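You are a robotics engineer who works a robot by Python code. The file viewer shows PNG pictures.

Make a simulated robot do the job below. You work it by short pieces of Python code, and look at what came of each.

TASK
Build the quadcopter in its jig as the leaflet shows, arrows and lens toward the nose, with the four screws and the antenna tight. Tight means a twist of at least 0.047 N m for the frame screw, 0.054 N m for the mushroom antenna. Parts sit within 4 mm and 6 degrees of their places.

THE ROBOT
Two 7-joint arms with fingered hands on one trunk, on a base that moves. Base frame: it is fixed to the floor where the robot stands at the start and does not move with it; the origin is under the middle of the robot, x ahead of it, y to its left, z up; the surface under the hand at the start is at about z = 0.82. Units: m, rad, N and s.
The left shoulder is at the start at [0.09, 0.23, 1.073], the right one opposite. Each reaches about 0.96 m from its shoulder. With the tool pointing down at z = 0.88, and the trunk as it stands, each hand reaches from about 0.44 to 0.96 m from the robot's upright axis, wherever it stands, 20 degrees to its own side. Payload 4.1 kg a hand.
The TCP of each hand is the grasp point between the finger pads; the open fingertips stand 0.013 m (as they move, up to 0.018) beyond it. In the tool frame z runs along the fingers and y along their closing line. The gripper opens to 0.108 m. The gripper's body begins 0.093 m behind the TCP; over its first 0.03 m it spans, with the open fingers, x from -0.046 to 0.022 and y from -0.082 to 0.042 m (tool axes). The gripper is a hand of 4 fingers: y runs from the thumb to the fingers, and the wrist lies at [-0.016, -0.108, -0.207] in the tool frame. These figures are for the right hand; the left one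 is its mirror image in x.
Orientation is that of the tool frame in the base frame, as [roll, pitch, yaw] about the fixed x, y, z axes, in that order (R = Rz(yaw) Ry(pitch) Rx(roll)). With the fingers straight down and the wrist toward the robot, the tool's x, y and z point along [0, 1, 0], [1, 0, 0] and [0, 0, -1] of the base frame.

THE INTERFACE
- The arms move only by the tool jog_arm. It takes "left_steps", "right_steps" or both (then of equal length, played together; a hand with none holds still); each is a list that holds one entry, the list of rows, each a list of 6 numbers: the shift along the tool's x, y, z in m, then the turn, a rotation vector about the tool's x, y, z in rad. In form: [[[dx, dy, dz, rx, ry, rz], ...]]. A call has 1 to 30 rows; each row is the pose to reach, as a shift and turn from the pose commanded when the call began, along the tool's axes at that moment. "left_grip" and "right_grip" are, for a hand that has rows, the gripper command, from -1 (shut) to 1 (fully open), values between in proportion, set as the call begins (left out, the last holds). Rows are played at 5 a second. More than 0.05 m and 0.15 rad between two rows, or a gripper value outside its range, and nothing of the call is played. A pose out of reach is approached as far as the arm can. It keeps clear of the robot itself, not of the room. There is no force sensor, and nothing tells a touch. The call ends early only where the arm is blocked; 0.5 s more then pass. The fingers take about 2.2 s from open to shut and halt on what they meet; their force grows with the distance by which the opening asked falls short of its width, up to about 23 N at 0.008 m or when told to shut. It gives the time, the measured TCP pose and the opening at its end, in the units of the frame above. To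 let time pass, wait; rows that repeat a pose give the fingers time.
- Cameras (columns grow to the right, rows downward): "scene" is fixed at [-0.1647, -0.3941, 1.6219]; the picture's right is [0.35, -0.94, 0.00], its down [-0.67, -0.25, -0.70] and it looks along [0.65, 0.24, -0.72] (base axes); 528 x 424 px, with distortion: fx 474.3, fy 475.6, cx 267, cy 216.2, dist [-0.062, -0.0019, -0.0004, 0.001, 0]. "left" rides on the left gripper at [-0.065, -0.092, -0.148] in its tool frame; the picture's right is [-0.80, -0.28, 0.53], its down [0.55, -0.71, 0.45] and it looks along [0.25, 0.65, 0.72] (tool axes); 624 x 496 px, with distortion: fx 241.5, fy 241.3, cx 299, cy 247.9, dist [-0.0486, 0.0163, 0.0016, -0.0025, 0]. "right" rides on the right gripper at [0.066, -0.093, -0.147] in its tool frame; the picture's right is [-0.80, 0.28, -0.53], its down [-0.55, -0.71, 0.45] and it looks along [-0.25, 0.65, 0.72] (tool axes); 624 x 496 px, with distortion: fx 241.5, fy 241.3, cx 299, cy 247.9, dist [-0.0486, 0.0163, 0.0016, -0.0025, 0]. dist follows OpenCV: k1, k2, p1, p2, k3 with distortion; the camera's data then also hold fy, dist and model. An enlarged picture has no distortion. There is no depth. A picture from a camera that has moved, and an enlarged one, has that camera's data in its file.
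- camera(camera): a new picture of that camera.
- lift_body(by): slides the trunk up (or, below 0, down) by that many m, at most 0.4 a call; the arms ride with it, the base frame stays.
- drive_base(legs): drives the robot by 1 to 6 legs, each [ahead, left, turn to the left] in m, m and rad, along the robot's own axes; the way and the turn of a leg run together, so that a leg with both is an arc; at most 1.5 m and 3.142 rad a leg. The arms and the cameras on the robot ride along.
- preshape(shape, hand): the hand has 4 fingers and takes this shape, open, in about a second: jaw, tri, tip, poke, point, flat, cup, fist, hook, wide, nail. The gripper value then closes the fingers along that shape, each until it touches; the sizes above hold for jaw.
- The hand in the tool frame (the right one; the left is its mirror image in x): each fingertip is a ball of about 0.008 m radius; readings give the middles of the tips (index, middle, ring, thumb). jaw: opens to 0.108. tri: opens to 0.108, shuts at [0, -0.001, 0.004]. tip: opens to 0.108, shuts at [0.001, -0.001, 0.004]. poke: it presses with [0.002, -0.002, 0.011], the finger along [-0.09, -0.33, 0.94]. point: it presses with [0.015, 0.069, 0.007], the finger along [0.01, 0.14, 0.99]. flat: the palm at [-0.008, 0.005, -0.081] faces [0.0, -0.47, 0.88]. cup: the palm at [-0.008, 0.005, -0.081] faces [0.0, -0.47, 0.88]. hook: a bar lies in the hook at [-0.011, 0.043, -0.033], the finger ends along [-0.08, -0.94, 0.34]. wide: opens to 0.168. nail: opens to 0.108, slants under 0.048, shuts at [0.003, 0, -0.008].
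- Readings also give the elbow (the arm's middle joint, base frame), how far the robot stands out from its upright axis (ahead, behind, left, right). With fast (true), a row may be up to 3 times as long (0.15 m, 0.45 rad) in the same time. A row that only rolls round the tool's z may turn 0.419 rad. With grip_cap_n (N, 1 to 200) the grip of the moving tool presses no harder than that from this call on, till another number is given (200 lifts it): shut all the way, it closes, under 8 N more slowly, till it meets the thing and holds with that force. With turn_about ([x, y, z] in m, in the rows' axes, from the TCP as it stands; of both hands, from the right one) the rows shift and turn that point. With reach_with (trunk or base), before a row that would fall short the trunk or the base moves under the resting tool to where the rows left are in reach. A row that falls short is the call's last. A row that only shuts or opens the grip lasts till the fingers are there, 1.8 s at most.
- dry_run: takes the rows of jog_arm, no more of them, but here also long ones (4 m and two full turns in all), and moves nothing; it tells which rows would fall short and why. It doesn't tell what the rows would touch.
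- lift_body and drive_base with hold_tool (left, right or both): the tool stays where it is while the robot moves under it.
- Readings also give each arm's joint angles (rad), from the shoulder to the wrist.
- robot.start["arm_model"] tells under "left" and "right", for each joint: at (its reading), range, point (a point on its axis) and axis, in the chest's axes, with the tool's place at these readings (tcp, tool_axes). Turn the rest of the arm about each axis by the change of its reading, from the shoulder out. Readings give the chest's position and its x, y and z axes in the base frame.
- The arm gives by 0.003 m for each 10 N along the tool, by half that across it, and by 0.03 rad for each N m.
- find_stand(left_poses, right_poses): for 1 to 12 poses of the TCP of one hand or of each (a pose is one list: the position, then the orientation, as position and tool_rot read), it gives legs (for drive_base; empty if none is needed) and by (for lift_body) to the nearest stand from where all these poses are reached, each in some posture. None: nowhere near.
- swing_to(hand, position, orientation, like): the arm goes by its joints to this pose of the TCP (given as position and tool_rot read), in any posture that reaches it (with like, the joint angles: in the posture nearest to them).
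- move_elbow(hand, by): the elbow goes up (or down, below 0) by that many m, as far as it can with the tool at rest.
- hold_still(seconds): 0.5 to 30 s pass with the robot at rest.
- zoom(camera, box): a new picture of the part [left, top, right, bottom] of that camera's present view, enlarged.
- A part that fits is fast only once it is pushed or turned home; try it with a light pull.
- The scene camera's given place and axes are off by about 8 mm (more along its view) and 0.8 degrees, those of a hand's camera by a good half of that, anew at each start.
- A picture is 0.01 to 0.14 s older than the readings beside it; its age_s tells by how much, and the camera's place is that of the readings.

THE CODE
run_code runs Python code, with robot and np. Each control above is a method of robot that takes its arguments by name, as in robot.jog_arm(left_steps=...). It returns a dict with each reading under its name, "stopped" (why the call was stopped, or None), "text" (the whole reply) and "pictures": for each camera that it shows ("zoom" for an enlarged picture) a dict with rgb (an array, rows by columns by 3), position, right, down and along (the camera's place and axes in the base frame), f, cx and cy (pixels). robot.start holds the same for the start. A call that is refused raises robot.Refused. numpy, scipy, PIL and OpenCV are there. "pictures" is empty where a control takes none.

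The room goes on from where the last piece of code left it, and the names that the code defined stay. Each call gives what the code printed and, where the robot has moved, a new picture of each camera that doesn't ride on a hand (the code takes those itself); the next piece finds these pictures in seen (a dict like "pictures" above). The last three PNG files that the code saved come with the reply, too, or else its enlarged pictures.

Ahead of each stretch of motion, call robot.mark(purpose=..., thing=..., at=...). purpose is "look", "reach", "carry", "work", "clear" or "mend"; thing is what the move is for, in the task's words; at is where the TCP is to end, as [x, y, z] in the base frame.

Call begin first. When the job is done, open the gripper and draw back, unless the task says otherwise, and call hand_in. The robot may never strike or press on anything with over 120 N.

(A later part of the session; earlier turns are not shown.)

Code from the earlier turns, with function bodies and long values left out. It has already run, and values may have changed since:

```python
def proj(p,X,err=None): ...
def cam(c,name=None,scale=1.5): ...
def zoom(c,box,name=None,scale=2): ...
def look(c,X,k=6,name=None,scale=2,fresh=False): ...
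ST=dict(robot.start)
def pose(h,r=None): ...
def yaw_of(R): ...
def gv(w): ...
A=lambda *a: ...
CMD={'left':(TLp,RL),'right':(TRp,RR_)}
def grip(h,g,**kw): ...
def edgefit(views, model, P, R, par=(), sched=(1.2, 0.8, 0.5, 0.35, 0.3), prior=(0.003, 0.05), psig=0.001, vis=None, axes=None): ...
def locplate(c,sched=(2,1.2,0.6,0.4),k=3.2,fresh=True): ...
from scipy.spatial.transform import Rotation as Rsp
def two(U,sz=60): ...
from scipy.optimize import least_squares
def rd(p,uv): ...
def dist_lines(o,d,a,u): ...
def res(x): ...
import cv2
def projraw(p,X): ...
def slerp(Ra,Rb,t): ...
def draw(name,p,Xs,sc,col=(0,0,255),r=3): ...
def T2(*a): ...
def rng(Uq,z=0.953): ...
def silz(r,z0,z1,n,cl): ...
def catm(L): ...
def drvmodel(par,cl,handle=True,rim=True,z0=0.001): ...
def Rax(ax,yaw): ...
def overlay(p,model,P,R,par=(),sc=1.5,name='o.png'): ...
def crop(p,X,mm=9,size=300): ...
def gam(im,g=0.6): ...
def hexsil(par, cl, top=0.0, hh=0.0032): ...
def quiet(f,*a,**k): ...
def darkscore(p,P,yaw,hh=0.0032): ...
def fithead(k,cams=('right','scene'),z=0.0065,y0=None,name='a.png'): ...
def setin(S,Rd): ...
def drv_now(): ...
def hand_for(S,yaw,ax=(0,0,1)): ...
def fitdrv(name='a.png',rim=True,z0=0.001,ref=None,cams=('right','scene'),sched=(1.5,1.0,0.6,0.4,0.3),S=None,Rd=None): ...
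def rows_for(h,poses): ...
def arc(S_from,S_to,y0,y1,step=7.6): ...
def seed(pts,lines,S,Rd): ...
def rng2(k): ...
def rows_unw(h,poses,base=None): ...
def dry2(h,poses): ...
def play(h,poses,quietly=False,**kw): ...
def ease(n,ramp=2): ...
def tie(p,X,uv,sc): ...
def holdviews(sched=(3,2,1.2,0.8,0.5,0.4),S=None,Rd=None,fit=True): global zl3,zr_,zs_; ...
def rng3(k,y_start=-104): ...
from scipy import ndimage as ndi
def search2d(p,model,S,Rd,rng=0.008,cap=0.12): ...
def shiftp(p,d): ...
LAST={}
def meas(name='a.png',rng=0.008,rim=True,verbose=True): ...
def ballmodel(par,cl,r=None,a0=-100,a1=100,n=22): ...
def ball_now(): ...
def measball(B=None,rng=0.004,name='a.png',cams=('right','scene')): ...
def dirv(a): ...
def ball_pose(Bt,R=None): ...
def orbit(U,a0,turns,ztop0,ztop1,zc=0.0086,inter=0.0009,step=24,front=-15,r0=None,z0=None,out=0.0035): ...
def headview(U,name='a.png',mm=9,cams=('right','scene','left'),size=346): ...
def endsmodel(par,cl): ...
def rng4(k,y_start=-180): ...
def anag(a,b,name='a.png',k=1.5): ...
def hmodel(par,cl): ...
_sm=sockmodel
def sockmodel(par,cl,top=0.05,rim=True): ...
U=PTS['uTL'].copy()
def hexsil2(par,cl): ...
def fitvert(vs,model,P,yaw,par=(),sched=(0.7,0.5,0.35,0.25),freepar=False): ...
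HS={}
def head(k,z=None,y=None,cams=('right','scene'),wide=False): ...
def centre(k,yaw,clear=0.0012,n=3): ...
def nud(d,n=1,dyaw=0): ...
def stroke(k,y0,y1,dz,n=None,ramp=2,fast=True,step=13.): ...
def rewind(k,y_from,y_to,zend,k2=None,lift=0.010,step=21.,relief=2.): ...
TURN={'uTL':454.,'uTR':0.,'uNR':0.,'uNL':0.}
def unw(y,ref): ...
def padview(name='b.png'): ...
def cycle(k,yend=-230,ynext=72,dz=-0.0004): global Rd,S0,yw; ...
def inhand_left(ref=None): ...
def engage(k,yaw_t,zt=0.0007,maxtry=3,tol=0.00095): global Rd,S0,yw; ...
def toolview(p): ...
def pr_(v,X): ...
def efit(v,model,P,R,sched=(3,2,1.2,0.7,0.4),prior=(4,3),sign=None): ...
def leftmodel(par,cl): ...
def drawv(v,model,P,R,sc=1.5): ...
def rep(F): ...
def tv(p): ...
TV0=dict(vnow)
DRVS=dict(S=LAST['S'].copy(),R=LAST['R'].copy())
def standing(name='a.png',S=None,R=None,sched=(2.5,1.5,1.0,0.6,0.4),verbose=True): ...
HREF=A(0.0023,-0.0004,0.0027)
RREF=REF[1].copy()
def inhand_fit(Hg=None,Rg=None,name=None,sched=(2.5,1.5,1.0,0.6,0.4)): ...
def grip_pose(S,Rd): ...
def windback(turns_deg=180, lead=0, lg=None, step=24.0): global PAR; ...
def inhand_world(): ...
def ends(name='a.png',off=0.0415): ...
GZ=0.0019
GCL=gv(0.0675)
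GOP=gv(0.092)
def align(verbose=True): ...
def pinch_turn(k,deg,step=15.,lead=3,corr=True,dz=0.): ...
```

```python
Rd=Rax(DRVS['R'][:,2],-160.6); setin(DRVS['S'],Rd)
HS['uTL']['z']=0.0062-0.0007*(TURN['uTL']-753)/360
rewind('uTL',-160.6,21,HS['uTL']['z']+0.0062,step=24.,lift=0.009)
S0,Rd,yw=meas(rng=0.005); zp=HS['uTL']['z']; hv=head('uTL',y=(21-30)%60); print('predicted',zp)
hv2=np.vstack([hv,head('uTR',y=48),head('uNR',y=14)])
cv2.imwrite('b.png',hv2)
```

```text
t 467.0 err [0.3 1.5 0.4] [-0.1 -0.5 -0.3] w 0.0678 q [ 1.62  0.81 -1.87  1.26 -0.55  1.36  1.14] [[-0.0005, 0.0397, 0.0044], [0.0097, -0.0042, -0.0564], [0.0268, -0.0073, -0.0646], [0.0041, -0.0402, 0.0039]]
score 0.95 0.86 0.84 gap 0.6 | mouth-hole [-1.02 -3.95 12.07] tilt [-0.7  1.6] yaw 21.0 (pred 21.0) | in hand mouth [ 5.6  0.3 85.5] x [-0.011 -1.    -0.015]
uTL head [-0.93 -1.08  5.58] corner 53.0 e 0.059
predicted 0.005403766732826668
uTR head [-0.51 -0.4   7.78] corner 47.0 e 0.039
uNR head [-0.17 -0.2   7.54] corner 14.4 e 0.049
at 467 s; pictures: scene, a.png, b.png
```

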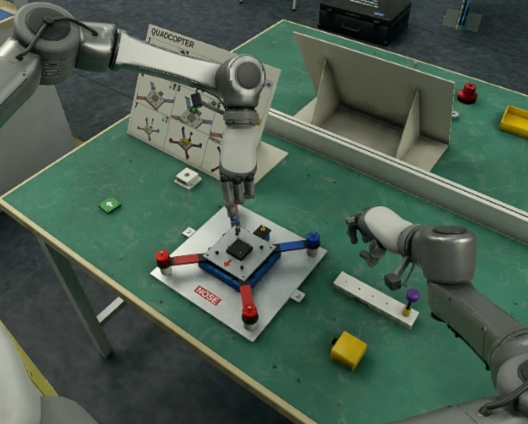

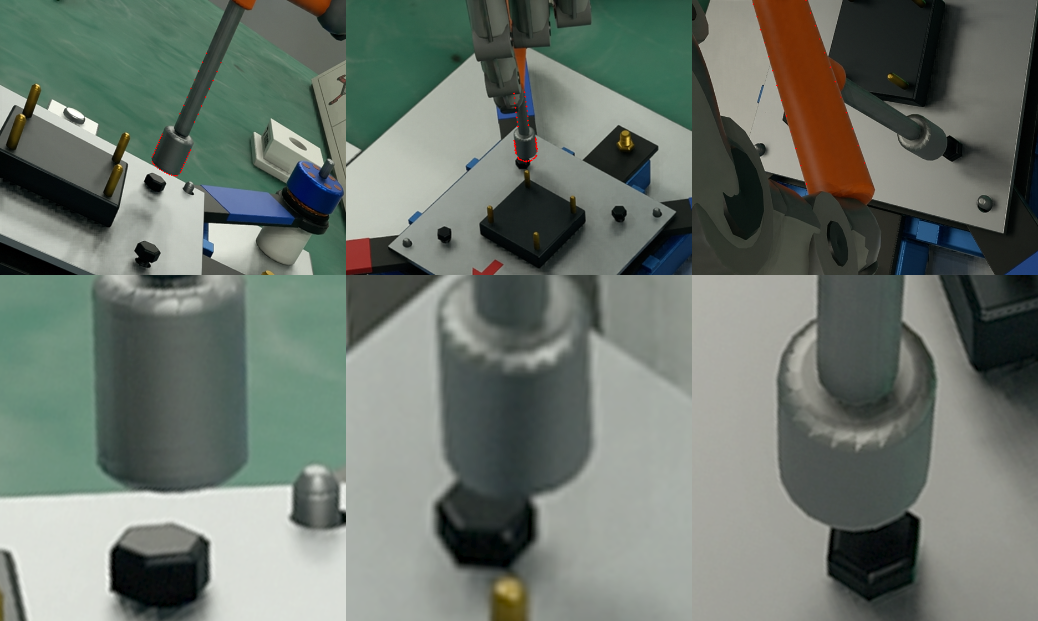

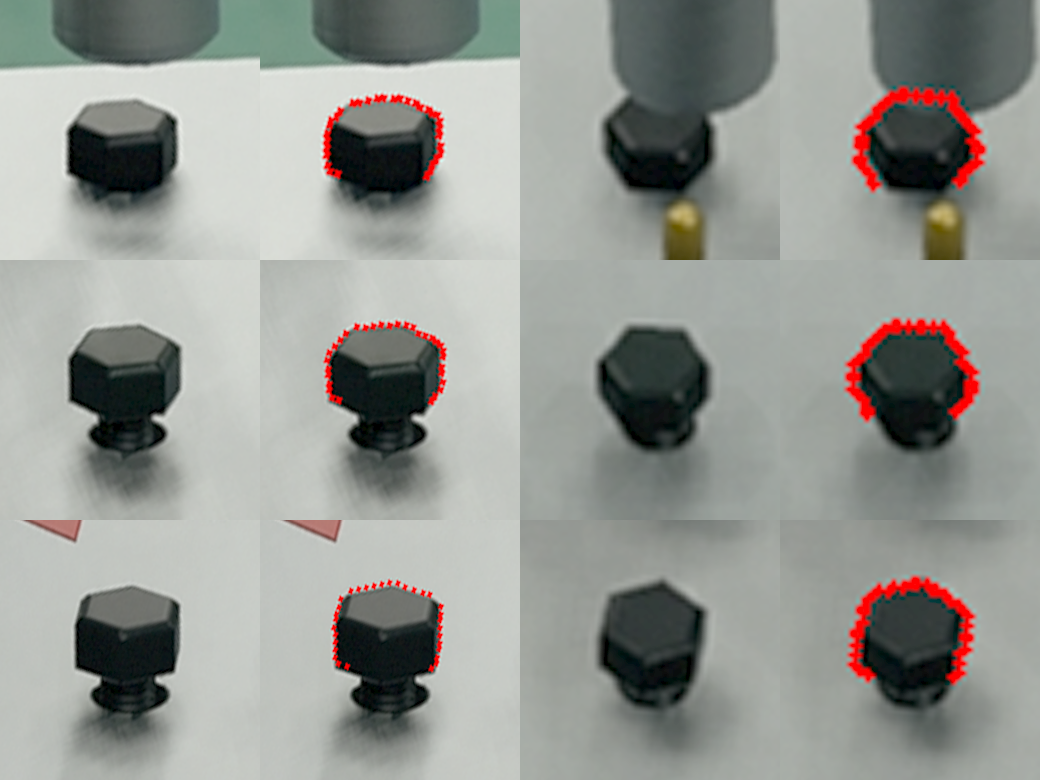

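```python
ok=engage('uTL',23.5,zt=0.0009)
if ok:
    DRVS.update(S=S0.copy(),R=Rd.copy(),yaw=yw)
    grip('left',gv(0.082)); standing()
    TURN['uTL']-=3
    pinch_turn('uTL',180,lead=4); inhand_fit(name='b.png')
```

```text
t 468.0 err [2.2 1.2 0.6] [ 0.3 -0.1 -0.1] w 0.0678 q [ 1.62  0.83 -1.89  1.29 -0.53  1.31  1.15] [[-0.0005, 0.0397, 0.0044], [0.0097, -0.0042, -0.0564], [0.0268, -0.0073, -0.0646], [0.0041, -0.0402, 0.0039]]
score 0.97 0.84 0.84 gap 0.9 | mouth-hole [-0.03 -1.24  6.73] tilt [-1.1  2.2] yaw 23.0 (pred 23.5) | in hand mouth [ 4.5  1.8 86.4] x [-0.006 -1.    -0.01 ]
 t 469.1 err [2.5 1.4 0.8] [ 0.3 -0.2 -0.1] w 0.0678 q [ 1.61  0.83 -1.89  1.29 -0.53  1.29  1.16] [[-0.0005, 0.0397, 0.0044], [0.0097, -0.0042, -0.0564], [0.0268, -0.0073, -0.0646], [0.0041, -0.0402, 0.0039]]
score 0.96 0.88 0.84 gap 0.9 | mouth-hole [-0.89 -1.26 -0.55] tilt [-1.2  1.1] yaw 23.8 (pred 23.5) | in hand mouth [ 4.8  2.1 88.1] x [-0.011 -1.    -0.018]
engaged
left t 470.4 [ 0.4463 -0.0821  0.9525] yaw -156.80 z [-0.0088  0.0038 -1.    ] w 0.0833 q [ 1.61  0.83 -1.89  1.3  -0.53  1.29  1.16] el [0.3949, 0.2291, 1.2659]
[[-0.0002, 0.0482, 0.0041], [0.0092, -0.0039, -0.0516], [0.0269, -0.0071, -0.0607], [0.0053, -0.0481, 0.0029]]
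 fit: [('right', 94, 0.05), ('scene', 73, 0.14)] P | mouth [-1.  -1.3  0.6] tilt [0.  0.5] yaw 23.9
align dH [1.2 1.6 0.9] (read [1.2 2.9 0.2] cam [1.2 0.4 0.2] ) drot [-0.9  0.7 -2.9]
 t 474.6 err [1.8 0.5 0.4] [-0.1 -0.1  0.2] w 0.0684 q [ 1.94  0.66 -1.97  1.76 -1.77  1.35 -0.85] [[0.0003, 0.039, 0.0043], [0.0091, -0.004, -0.0565], [0.0272, -0.0065, -0.0651], [0.0049, -0.0434, 0.0027]]
 fit: [('right', 87, 0.04), ('scene', 65, 0.1)] P  | mouth [-1.  -1.3  0.8] tilt [-0.9 -0.4] yaw -156.1
turned 180.0 of 180.0, total 1340
in hand dH [1.1 1.3 0.3] drot [-1.8  1.   0.8] score 0.99
at 475 s; pictures: scene, a.png, b.png
```

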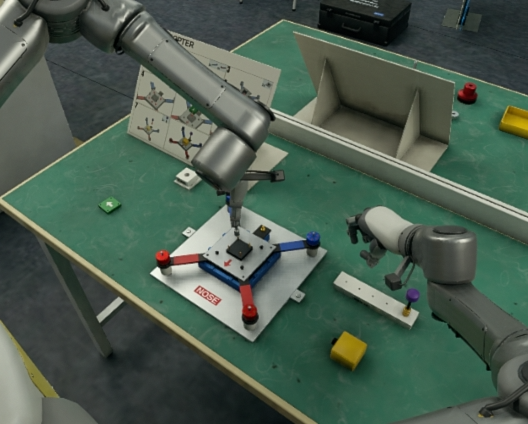

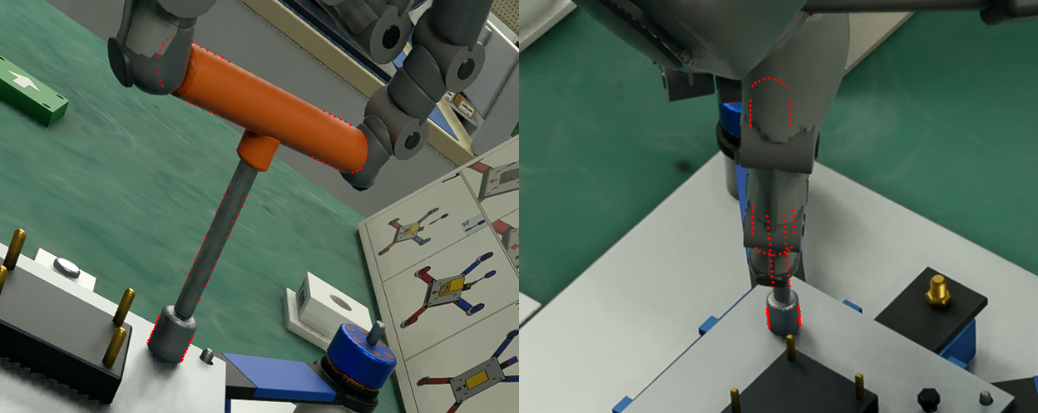

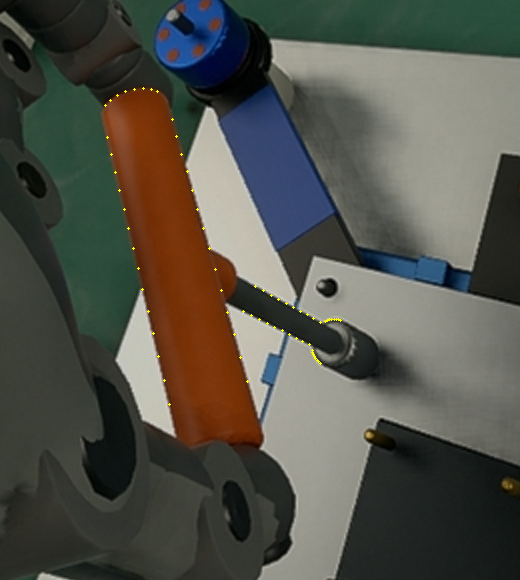

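```python
def rewind_open():
    Pm,Rm=pose('left'); (Hc,Rf,sc,im),_=quiet(inhand_fit); x=Rm@Rf[:,0]; y=np.degrees(np.arctan2(x[1],x[0]))
    DRVS['R']=Rax((0,0,1),y); DRVS['yaw']=y
    windback(lead=2,lg=GOP); return standing()
rewind_open()
pinch_turn('uTL',128,lead=4); inhand_fit(name='b.png')
def snap():
    p=zoom('left',[255,262,359,345]); return p
def hangle(p,v=None):
    # image angle and offset of the handle's two long edges, and the index pad's place
    v=tv(p); Hc=HREF; best=[]
    rgb=p['rgb'].astype(np.float32); o=ndi.gaussian_filter((rgb[...,0]-rgb[...,2])/(rgb.sum(2)+20),1.0)
    ys=np.arange(70,400,6); xs=[]
    for y in ys:
        row=o[y]; m=row>0.5*np.percentile(row,97); lab,n=ndi.label(m); 
        if n==0: xs.append((np.nan,np.nan)); continue
        j=np.argmax([np.sum(lab==i+1) for i in range(n)])+1; ii=np.where(lab==j)[0]; a=ii[0]; th=0.5*np.median(row[ii])
        g=np.gradient(row); w=slice(max(a-6,0),a+7); gg=np.maximum(g[w],0)**2; xs.append(((gg*np.arange(w.start,w.stop)).sum()/gg.sum(),ii[-1]))
    xs=np.array(xs); ok=np.isfinite(xs[:,0])
    r=least_squares(lambda c:c[0]+c[1]*(ys[ok]-235)-xs[ok,0],[200,0.25],loss='cauchy',f_scale=0.4)
    return np.degrees(np.arctan(r.x[1])),r.x[0],np.median(np.abs(r.fun))
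SN=[snap()]; print(hangle(SN[0])); cv2.imwrite('zl.png',SN[0]['rgb'][:,:,::-1])
```

```text
t 478.5 err [3.2 0.9 0.6] [ 0.4 -0.4 -0. ] w 0.0923 q [ 1.61  0.83 -1.88  1.3  -0.53  1.29  1.19] [[-0.0007, 0.0542, 0.0038], [0.0092, -0.0044, -0.0513], [0.027, -0.0081, -0.0599], [0.0061, -0.0536, 0.0027]]
 fit: [('right', 94, 0.03), ('scene', 74, 0.26)] P | mouth [-1.1 -1.3  0.7] tilt [-0.   0.3] yaw 24.6
align dH [-0.4  0.6  0.3] (read [-0.6  2.4 -0.4] cam [-0.3 -1.2 -0.4] ) drot [-0.5  0.7 -1.8]
 t 482.0 err [ 3.   0.3 -0.4] [-0.  -0.2 -0.2] w 0.0683 q [ 1.84  0.53 -1.95  1.37 -1.34  1.69 -0.37] [[0.0006, 0.042, 0.0033], [0.0082, -0.0033, -0.0623], [0.0266, -0.0052, -0.0713], [0.0041, -0.0425, 0.0032]]
 fit: [('right', 85, 0.08), ('scene', 74, 0.11)] P | mouth [-1.1 -1.4  1.1] tilt [-0.1  0.4] yaw -102.9
turned 127.5 of 128.0, total 1467
in hand dH [0.6 1.7 0.9] drot [0.3 0.2 0.9] score 0.99
(np.float64(12.353082070773572), np.float64(169.2251262809436), np.float64(0.12029359272591478))
at 482 s; pictures: scene, a.png, b.png, zl.png
```

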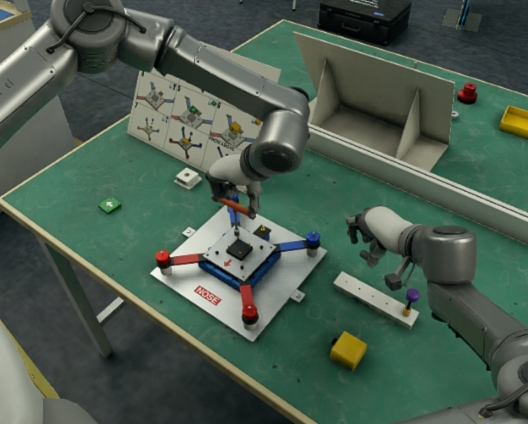

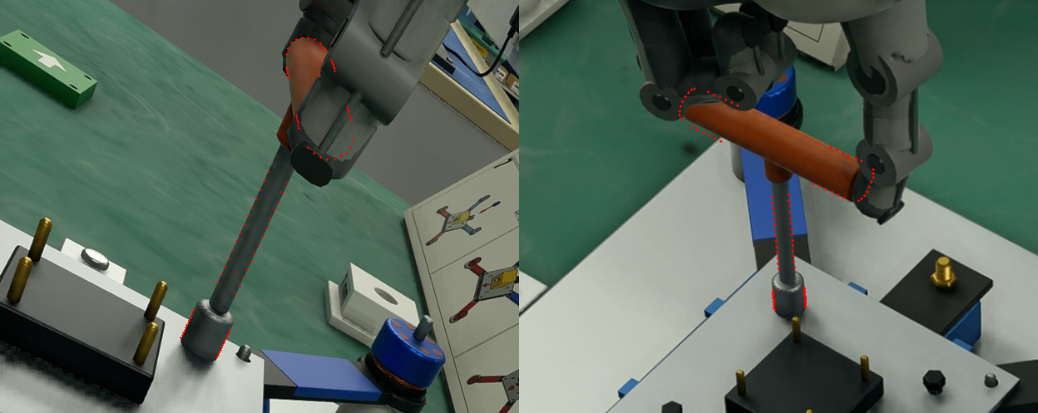

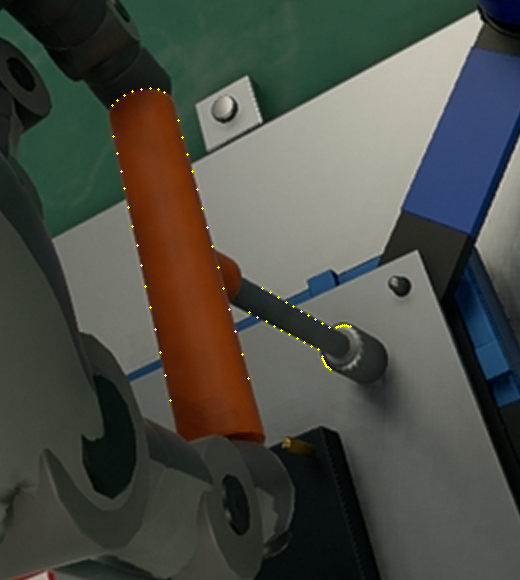

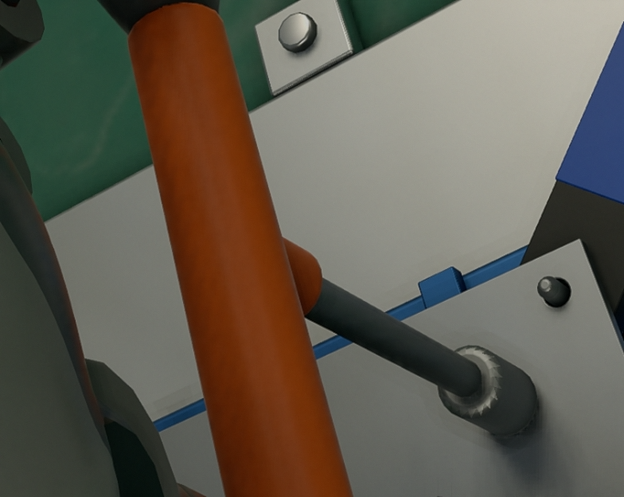

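```python
def turn_step(deg,n=2):
    P1,R1=CMD['left'][0].copy(),CMD['left'][1].copy(); Hc=P1+R1@(HREF+A(-0.0005,0,0)); ps=[]
    for t in np.arange(1,n+1)/n:
        Q=Rsp.from_euler('z',-deg*t,degrees=True).as_matrix(); ps.append((Hc+Q@(P1-Hc),Q@R1))
    return play('left',ps,quietly=True)
def feel(k,deg=12,maxn=10,lim=1.3):
    a0=hangle(snap())[0]; prev=a0
    for i in range(maxn):
        r=turn_step(deg); a,x,e=hangle(snap()); TURN[k]+=deg-(a-prev)/0.9
        print('t %.1f total %.0f lag %.2f x %.1f'%(r['t'],TURN[k],a-a0,x),'hand yaw %.0f'%yaw_of(pose('left')[1]),r['left_fingertips'][0],r['left_fingertips'][3])
        if a-prev>lim or a-a0>2.5: return True
        prev=a
    return False
ZA=zoom('left',[225,225,400,365+10])
print(feel('uTL'))
ZB=zoom('left',[225,225,400,365+10],'zl.png',scale=1.5); anag(ZA,ZB,'b.png')
```

```text
t 482.9 total 1479 lag 0.21 x 171.1 hand yaw 67 [-0.001, 0.0413, 0.0037] [0.0041, -0.0425, 0.0032]
t 483.8 total 1491 lag 0.10 x 170.9 hand yaw 55 [-0.001, 0.0413, 0.0037] [0.0041, -0.0425, 0.0032]
t 484.8 total 1503 lag 0.34 x 170.3 hand yaw 43 [-0.0003, 0.0403, 0.0043] [0.0041, -0.0425, 0.0032]
t 485.7 total 1514 lag 0.50 x 169.5 hand yaw 31 [-0.0003, 0.0403, 0.0043] [0.0055, -0.0428, 0.0027]
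t 486.6 total 1526 lag 0.88 x 168.6 hand yaw 19 [-0.0003, 0.0403, 0.0043] [0.004, -0.042, 0.0018]
t 487.6 total 1538 lag 1.22 x 167.9 hand yaw 7 [-0.0003, 0.0403, 0.0043] [0.004, -0.042, 0.0018]
t 488.5 total 1549 lag 1.89 x 168.0 hand yaw -5 [-0.0003, 0.0403, 0.0043] [0.004, -0.042, 0.0018]
t 489.4 total 1560 lag 2.42 x 176.4 hand yaw -17 [-0.0016, 0.0404, 0.0042] [0.0052, -0.0431, 0.0029]
t 490.5 total 1572 lag 2.96 x 174.2 hand yaw -29 [-0.0016, 0.0404, 0.0042] [0.0052, -0.0431, 0.0029]
True
at 490 s; pictures: scene, zl.png, b.png
```

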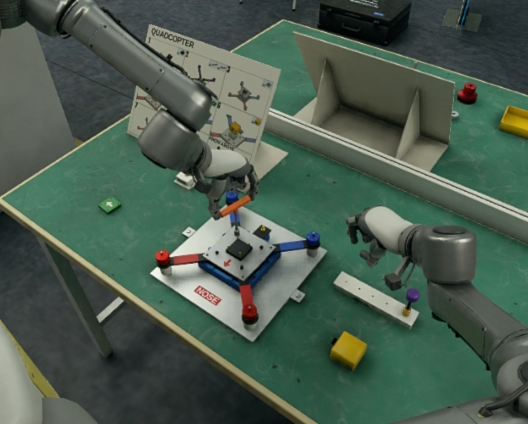

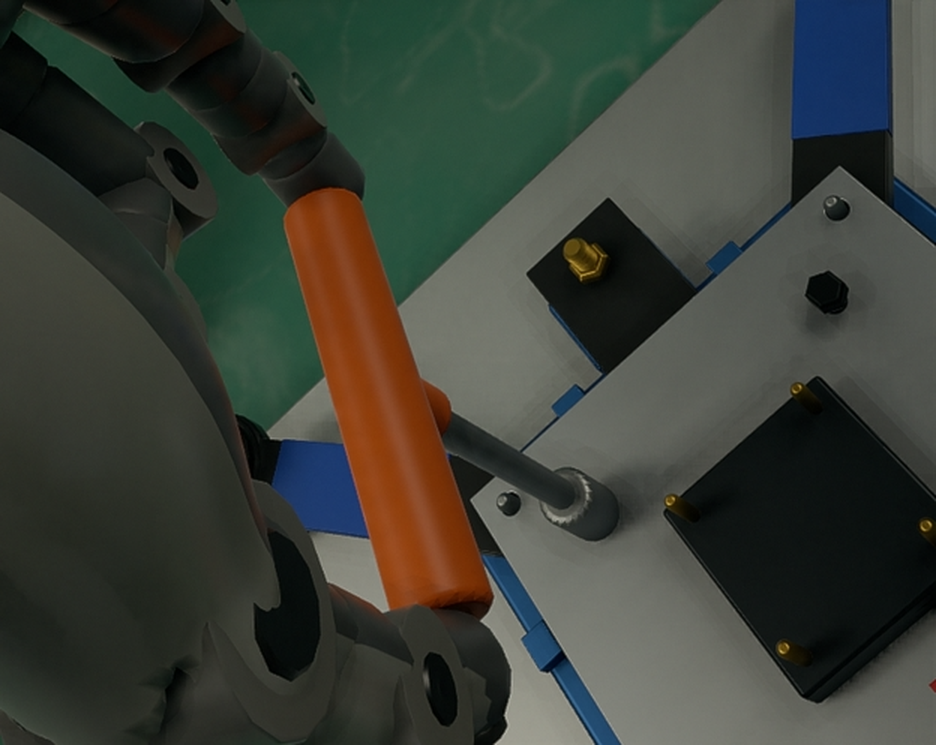

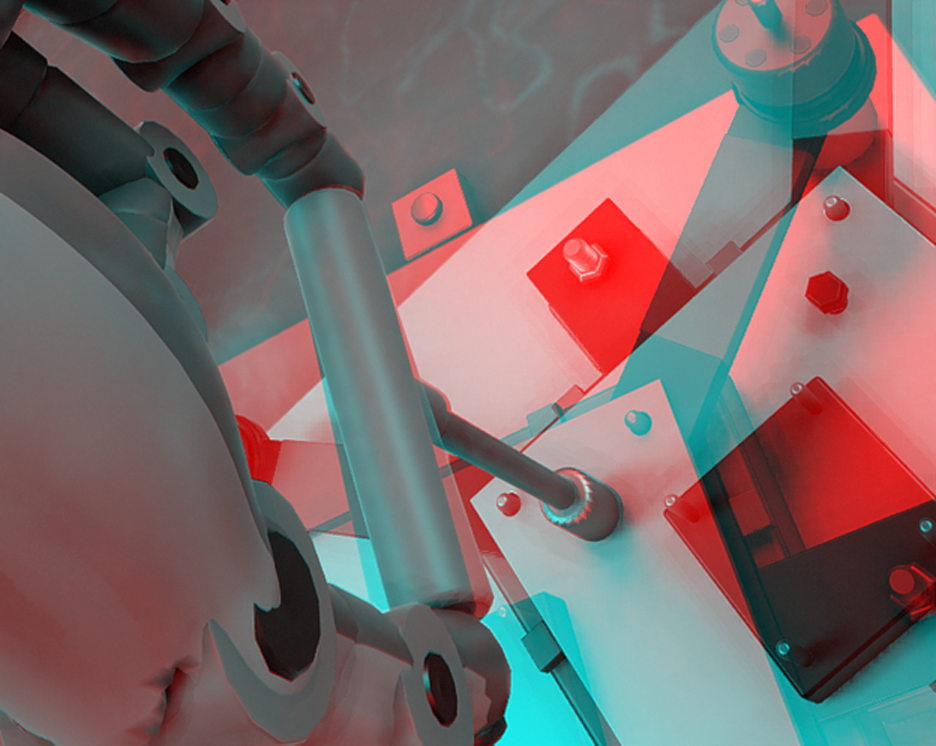

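```python
rewind_open()
pinch_turn('uTL',12,lead=4,step=6.); inhand_fit()
def feel(k,deg=12,maxn=10,lim=2.0,tot=3.0):
    a0=hangle(snap())[0]; prev=a0
    for i in range(maxn):
        r=turn_step(deg); a,x,e=hangle(snap()); TURN[k]+=deg-(a-prev)/0.9
        print('t %.1f total %.0f lag %.2f x %.1f'%(r['t'],TURN[k],a-a0,x),'hand yaw %.0f'%yaw_of(pose('left')[1]),r['left_fingertips'][0],r['left_fingertips'][3])
        if a-prev>lim: return 'stop'
        if a-a0>tot: return 'crept'
        prev=a
    return 'free'
ZA=zoom('left',[225,225,400,365+10]); print(hangle(snap()))
print(feel('uTL',14,8))
ZB=zoom('left',[225,225,400,365+10],'zl.png',scale=1.5); anag(ZA,ZB,'b.png')
```

```text
t 494.3 err [2.1 0.9 1.9] [ 0.1 -0.3 -0.3] w 0.094 q [ 1.67  0.6  -1.9   1.08 -0.79  1.74  0.5 ] [[0.0, 0.0542, 0.0037], [0.0099, -0.0045, -0.0513], [0.0276, -0.0085, -0.0608], [0.0056, -0.0537, 0.0031]]
 fit: [('right', 94, 0.04), ('scene', 84, 0.16)] P | mouth [-0.6 -1.2  0.5] tilt [0.1 0.6] yaw -28.0
align dH [-0.1 -0.4  2. ] (read [0.1 0.6 1.3] cam [-0.4 -1.4  1.3] ) drot [ 0.1  0.9 -1.8]
 t 496.4 err [1.9 0.5 1.7] [ 0.   0.1 -0.6] w 0.071 q [ 1.68  0.57 -1.9   1.07 -0.86  1.78  0.36] [[0.0003, 0.0408, 0.0043], [0.009, -0.0047, -0.062], [0.0268, -0.0058, -0.0701], [0.0046, -0.0421, 0.0029]]
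 fit: [('right', 92, 0.02), ('scene', 85, 0.14)] P | mouth [-0.7 -1.4  0.6] tilt [-0.3  1. ] yaw -36.0
turned 8.1 of 12.0, total 1580
in hand dH [-3.7 -3.5 -4.5] drot [-2.   0.2 -2.9] score 0.94
(np.float64(16.552826362937914), np.float64(177.87924111059246), np.float64(0.6094199100625985))
t 497.3 total 1569 lag 22.60 x 291.3 hand yaw 128 [-0.0007, 0.0356, 0.0042] [0.0021, -0.0359, 0.003]
stop
at 497 s; pictures: scene, a.png, zl.png, b.png
```

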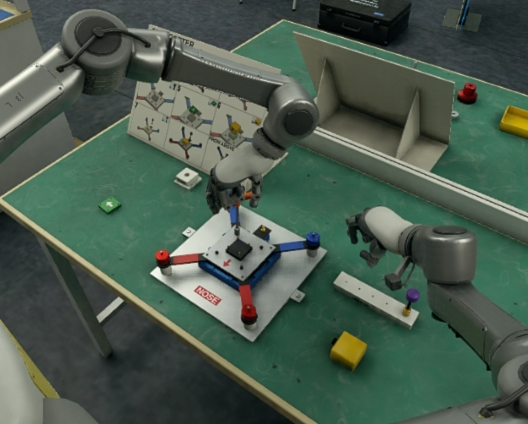

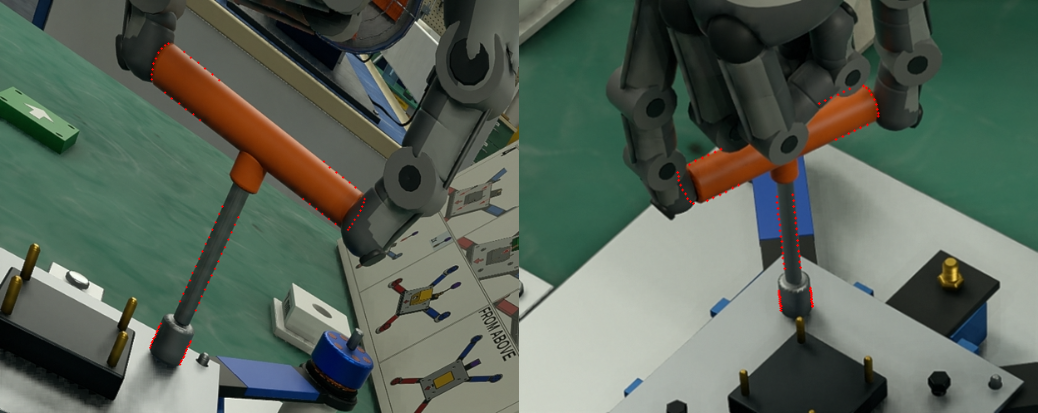

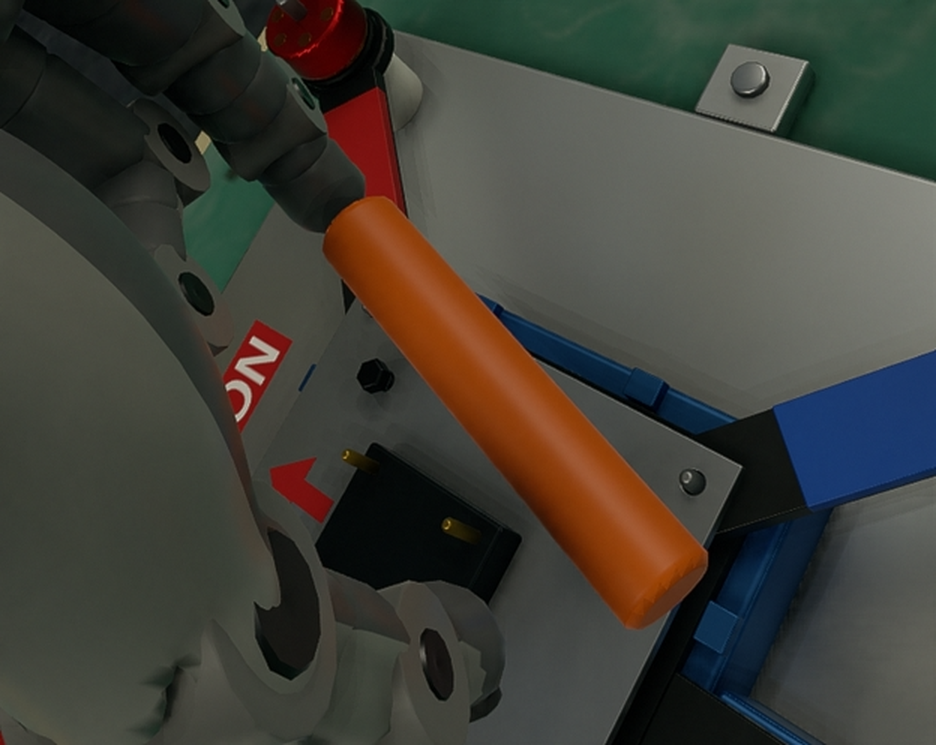

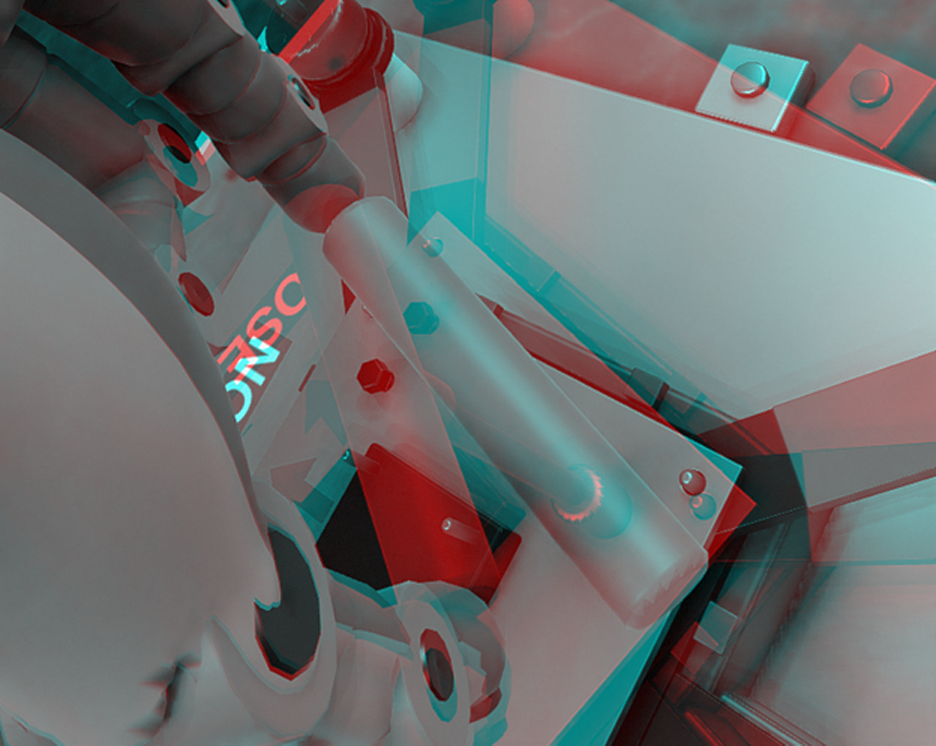

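```python
cam('right'); quiet(locplate,'right'); zr_=zoom('right',[140,40,320,183],'zr.png',scale=1.5)
zs_=zoom('scene',[195,172,283,243],'zs.png',scale=1.8)
zl3=zoom('left',[225,225,400,375],'zl.png',scale=1.3)
print([p.get('age_s') for p in (zr_,zs_,zl3)], zr_.keys())
```

```text
[0.03, 0.068, 0.032] dict_keys(['position', 'right', 'down', 'along', 'f', 'cx', 'cy', 'age_s', 'rgb', 'cam'])
at 497 s; pictures: zr.png, zs.png, zl.png
```

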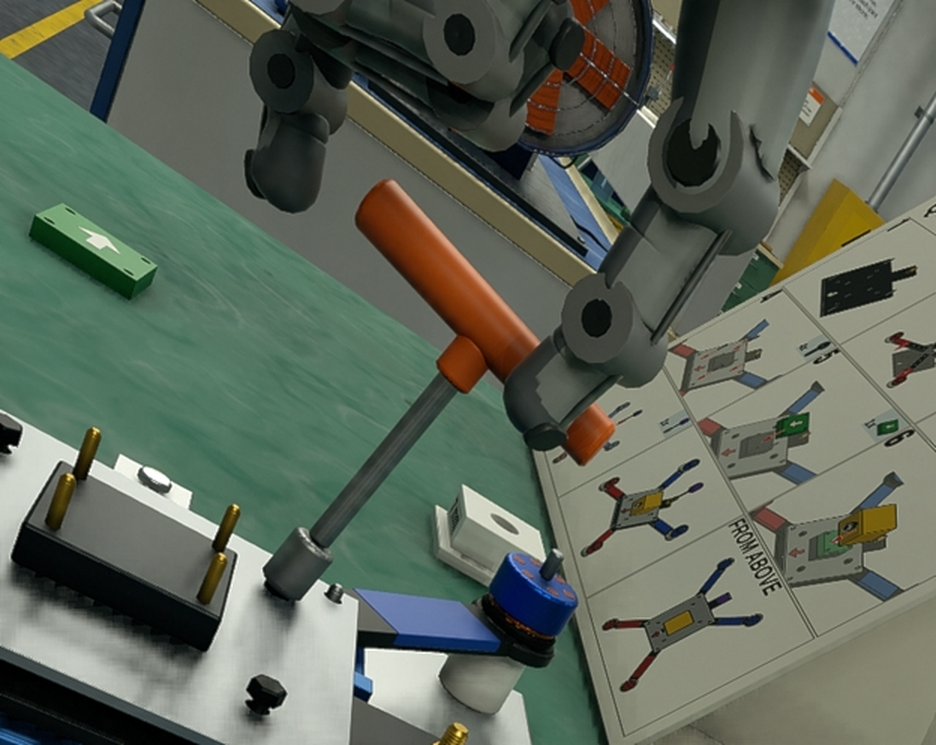

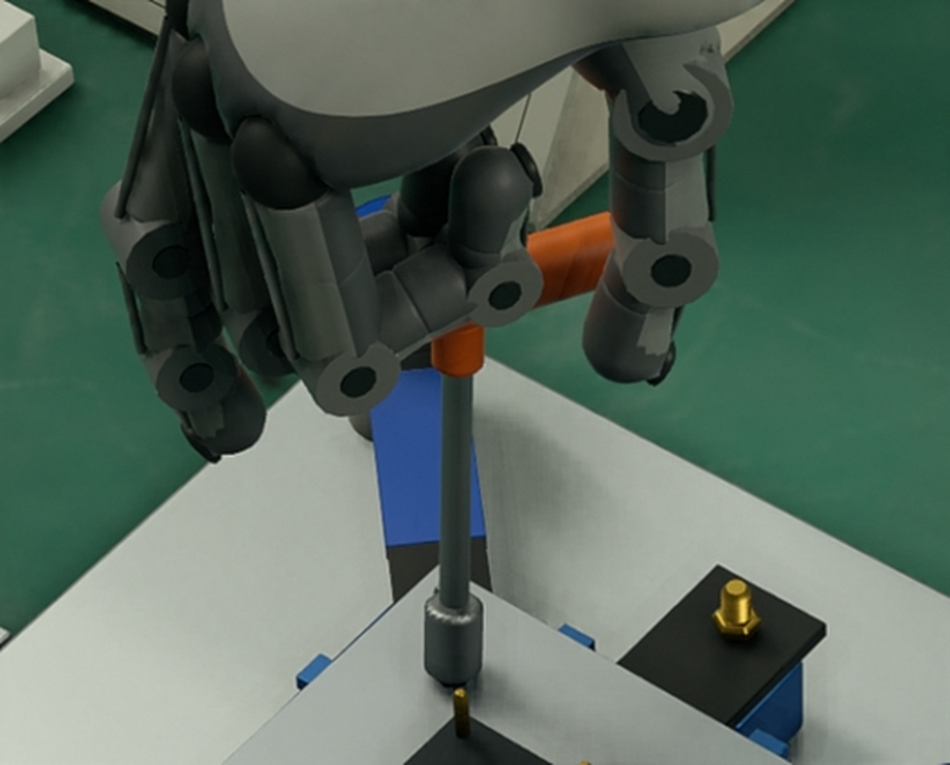

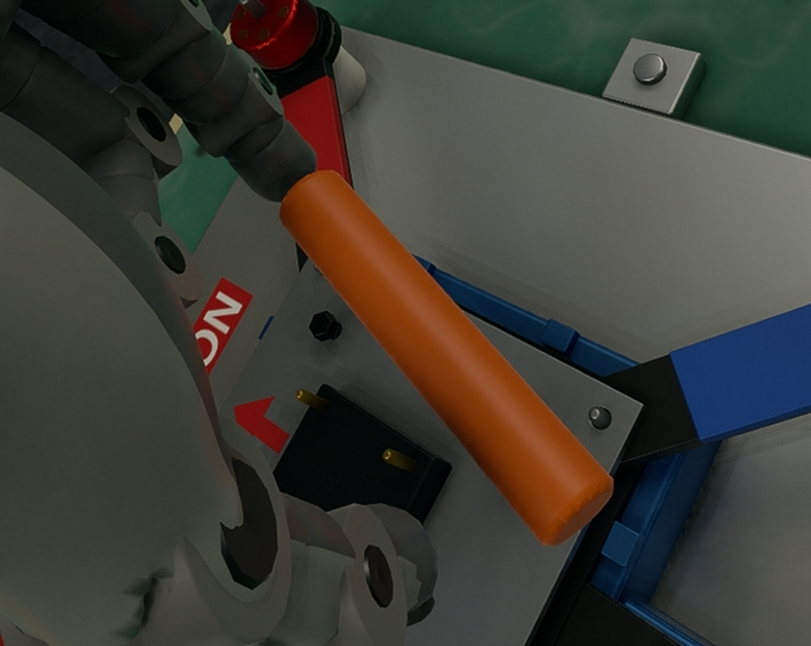

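```python
cam('left')
Sx_,Rx2=seed([(zr_,1.5,(374,199),(-0.0355,0,0.0861)),(zr_,1.5,(593,441),(0.0355,0,0.0861)),(zl3,1.3,(584,515),(0.0355,0,0.0861)),(zl3,1.3,(312,193),(-0.0355,0,0.0861)),(zr_,1.5,(316,543),(0,0,0.014))],
 [(zr_,1.5,(450,383),(0,0,0),(0,0,1))],U+A(0,0,0.003),Rax((0.25,0.1,1),-30))
print((Sx_-U)*1000,np.degrees(Rx2[:2,2]),np.degrees(np.arctan2(Rx2[1,0],Rx2[0,0])))
overlay(zs_,endsmodel,Sx_,Rx2,par=(0.0356,),sc=1.8,name='a.png')
```

```text
[ 0.9 -0.4 -0.5  1.9 -1.4 -1.4 -2.1  1.4  0.9 -1.3  0.8  1.4  0.4 -0.3 -0.4 -0.2]
[2.9716 5.7671 0.9527] [11.3214 -2.4099] -36.235136006121245
at 497 s; pictures: a.png
```

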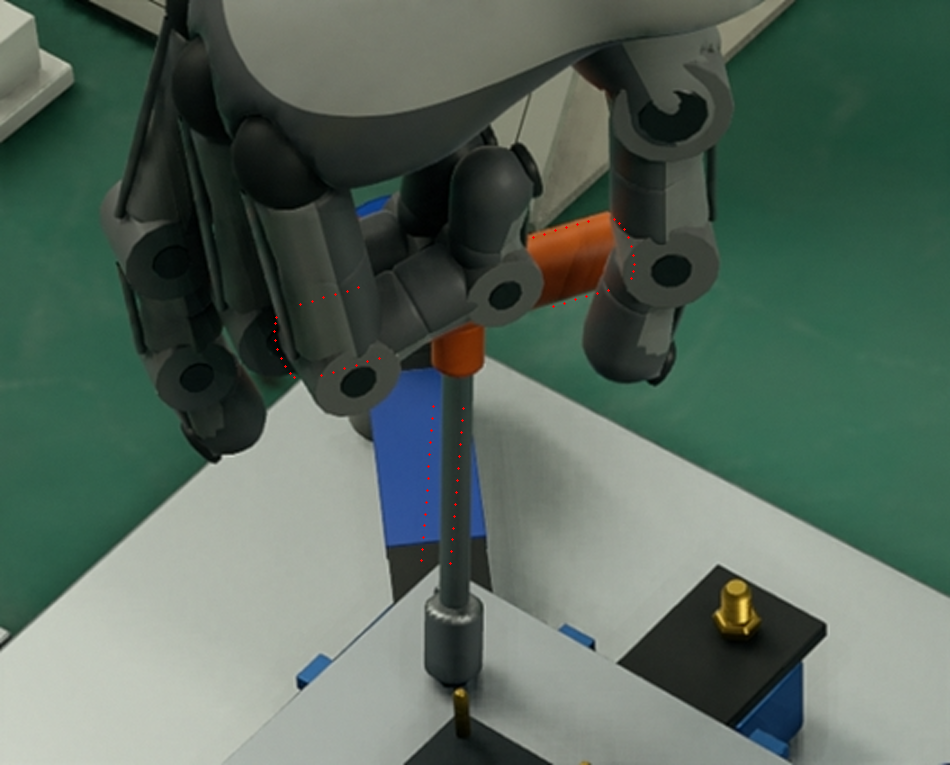

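```python
Sx_,Rx2=seed([(zr_,1.5,(374,199),(-0.0355,0,0.0861)),(zr_,1.5,(593,441),(0.0355,0,0.0861)),(zr_,1.5,(316,543),(0,0,0.014)),(zs_,1.8,(454,604),(0,0,0.014))],
 [(zr_,1.5,(450,383),(0,0,0),(0,0,1)),(zs_,1.8,(458,380),(0,0,0),(0,0,1)),(zs_,1.8,(570,262),(0,0,0.0861),(1,0,0))],U+A(0,0,0.003),Rax((0.25,0.1,1),-30))
m=lambda par,cl: catm([endsmodel((0.0356,),cl),_sm((),cl,top=0,rim=False)])
Sx_,Rx2,_=edgefit([zr_,zs_],m,Sx_,Rx2,sched=(1.5,1.0,0.6,0.4),prior=(0.003,0.06))
print((Sx_-U)*1000,np.degrees(Rx2[:2,2]),np.degrees(np.arctan2(Rx2[1,0],Rx2[0,0])))
ims=[cv2.resize(overlay(v,m,Sx_,Rx2,sc=1,name=None),(519,413)) for v in (zr_,zs_,zl3)]
p=look('right',U+A(0,0,0.006),6); ims.append(cv2.resize(gam(crop(p,U+A(0.001,0,0.008),14,413),0.7),(519,413)))
cv2.imwrite('a.png',np.vstack([np.hstack(ims[:2]),np.hstack(ims[2:])]))
```

```text
[ 0.1 -0.   0.1  1.3 -0.5  0.9  0.3 -0.4 -0.6 -0.5  0.4 -0.3  0.8  0.4 -0.5]
 fit: [('right', 92, 0.05), ('scene', 83, 0.09)] P [ 0.4454 -0.0871  0.8671] ypr [-32.42  10.44  -8.63] 
[-0.9954 -1.2354  2.3055] [13.2721  1.7554] -32.42348801597187
at 497 s; pictures: a.png
```

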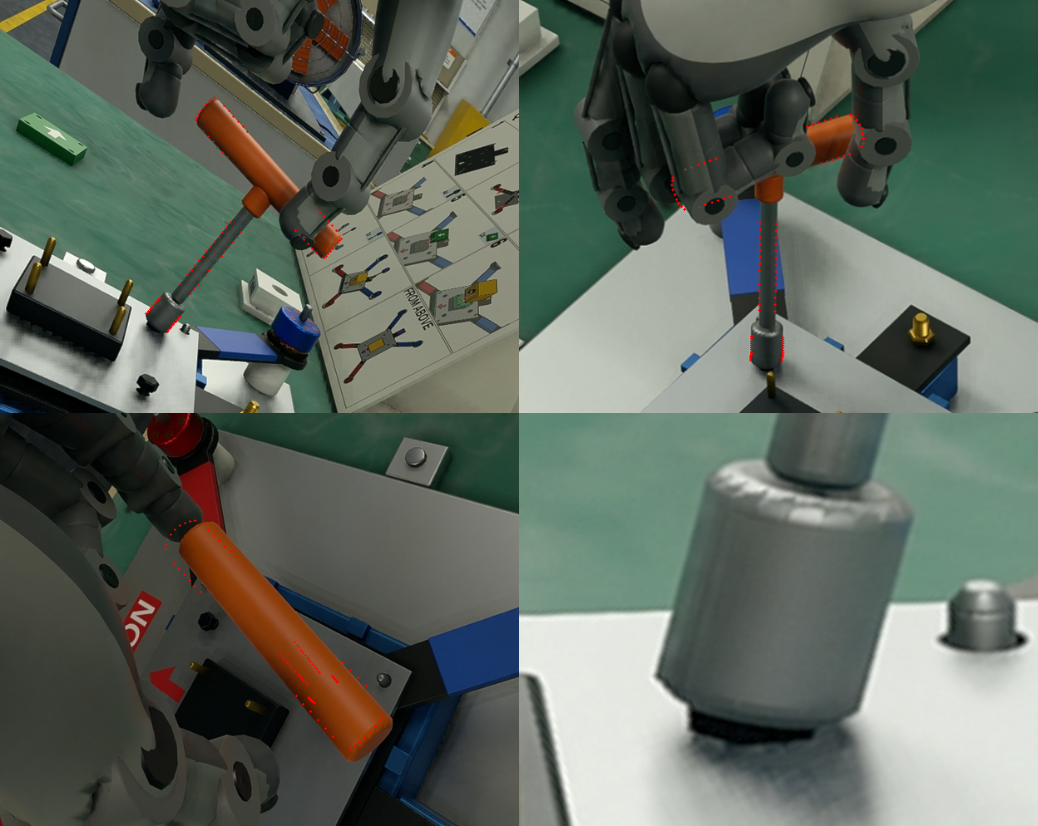

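```python
DRVS.update(S=Sx_.copy(),R=Rx2.copy(),yaw=-32.4)
robot.mark(purpose='mend',thing='7 mm nut driver',at=[float(v) for v in Sx_+Rx2[:,2]*0.088])
grip('left',gv(0.096))
cam('right'); quiet(locplate,'right'); zr_=zoom('right',[140,40,320,183],'zr.png',scale=1.5)
zs_=zoom('scene',[195,172,283,243],'zs.png',scale=1.8)
```

```text
left t 498.3 [ 0.4482 -0.0859  0.9506] yaw 128.14 z [-0.0052  0.0196 -0.9998] w 0.0969 q [ 1.71  0.54 -1.91  1.1  -0.97  1.81  0.18] el [0.3885, 0.1112, 1.2705]
[[0.0004, 0.0548, 0.004], [0.0095, -0.0044, -0.0514], [0.0262, -0.0076, -0.0602], [0.0066, -0.0557, 0.0018]]
at 498 s; pictures: scene, zr.png, zs.png
```

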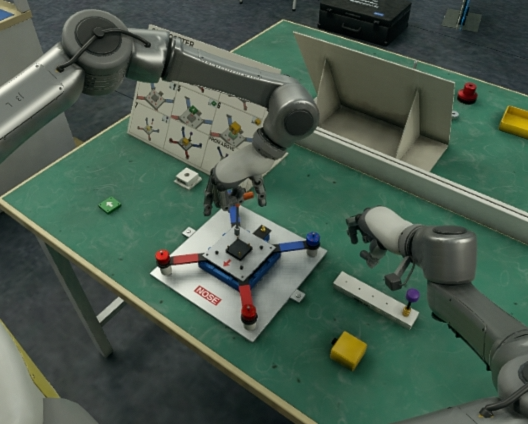

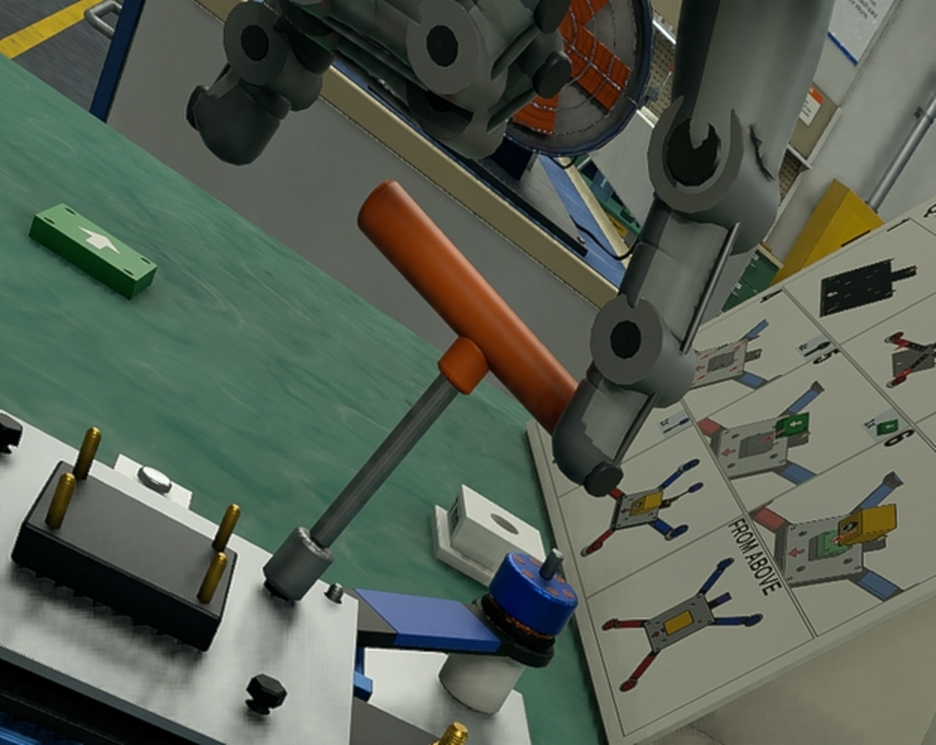

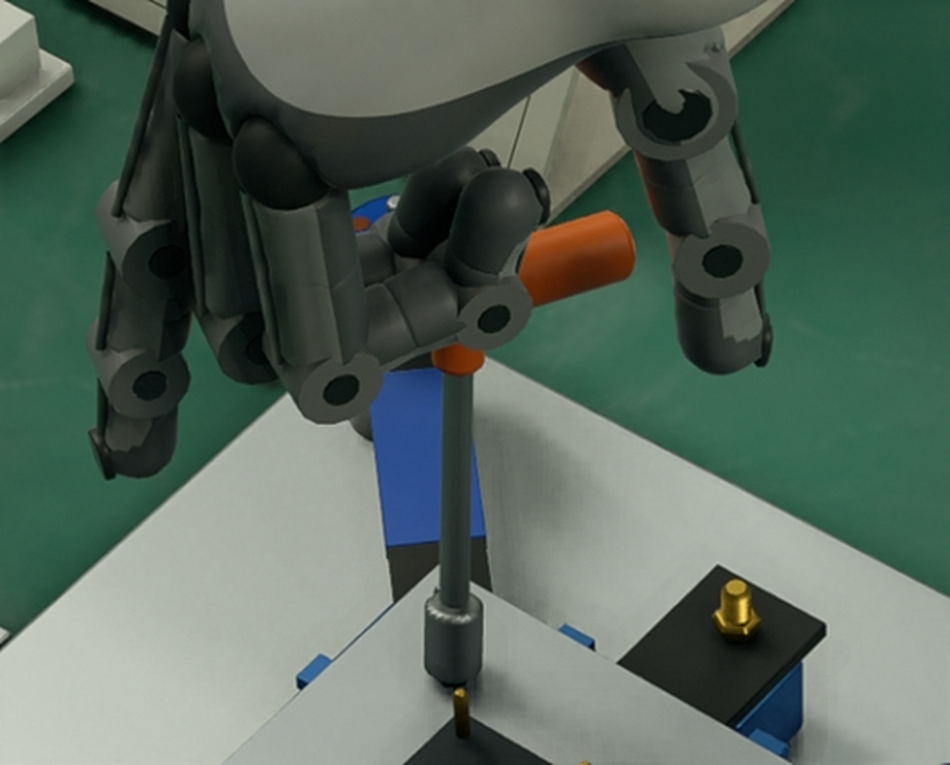

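```python
S0,Rd,yw=standing(name=None,sched=(1.2,0.8,0.5,0.4))
Rd2=Rax(Rd[:,2]+A(0.006,0.001,0),yw)
P1,R1=grip_pose(S0,Rd2); P1=P1+A(-0.0005,-0.0005,0)
P0,R0=CMD['left'][0].copy(),CMD['left'][1].copy()
ps=[(P0+(P1-P0)*min(1,t*1.15),slerp(R0,R1,t)) for t in ease(5,1)]
print(dry2('left',ps)); play('left',ps)
standing(sched=(1.2,0.8,0.5,0.4)); dH,rv=align(); ends('b.png',off=0.055)
```

```text
fit: [('right', 81, 0.04), ('scene', 85, 0.11)] P | mouth [-1.  -1.2  2.2] tilt [13.7  1.8] yaw -33.1
every row is in reach
 t 499.7 err [ 1.6 -1.1  1.5] [-0.   0.2 -0.4] w 0.0972 q [ 1.62  0.47 -2.05  0.72 -0.61  2.    0.14] [[0.0003, 0.0546, 0.005], [0.0095, -0.0044, -0.0514], [0.0262, -0.0076, -0.0602], [0.0066, -0.0557, 0.0018]]
 fit: [('right', 93, 0.05), ('scene', 90, 0.12)] P | mouth [-0.9 -1.2  2.3] tilt [14.  2.] yaw -33.1
align dH [-1.9  0.4  1.1] (read [-1.2  1.3  0.4] cam [-2.6 -0.5  0.4] ) drot [ 0.1 -0.1 -1.4]
pads by readings [-53.7   0.   -2.8] [56.7 -4.7 -1.7]
at 500 s; pictures: scene, a.png, b.png
```

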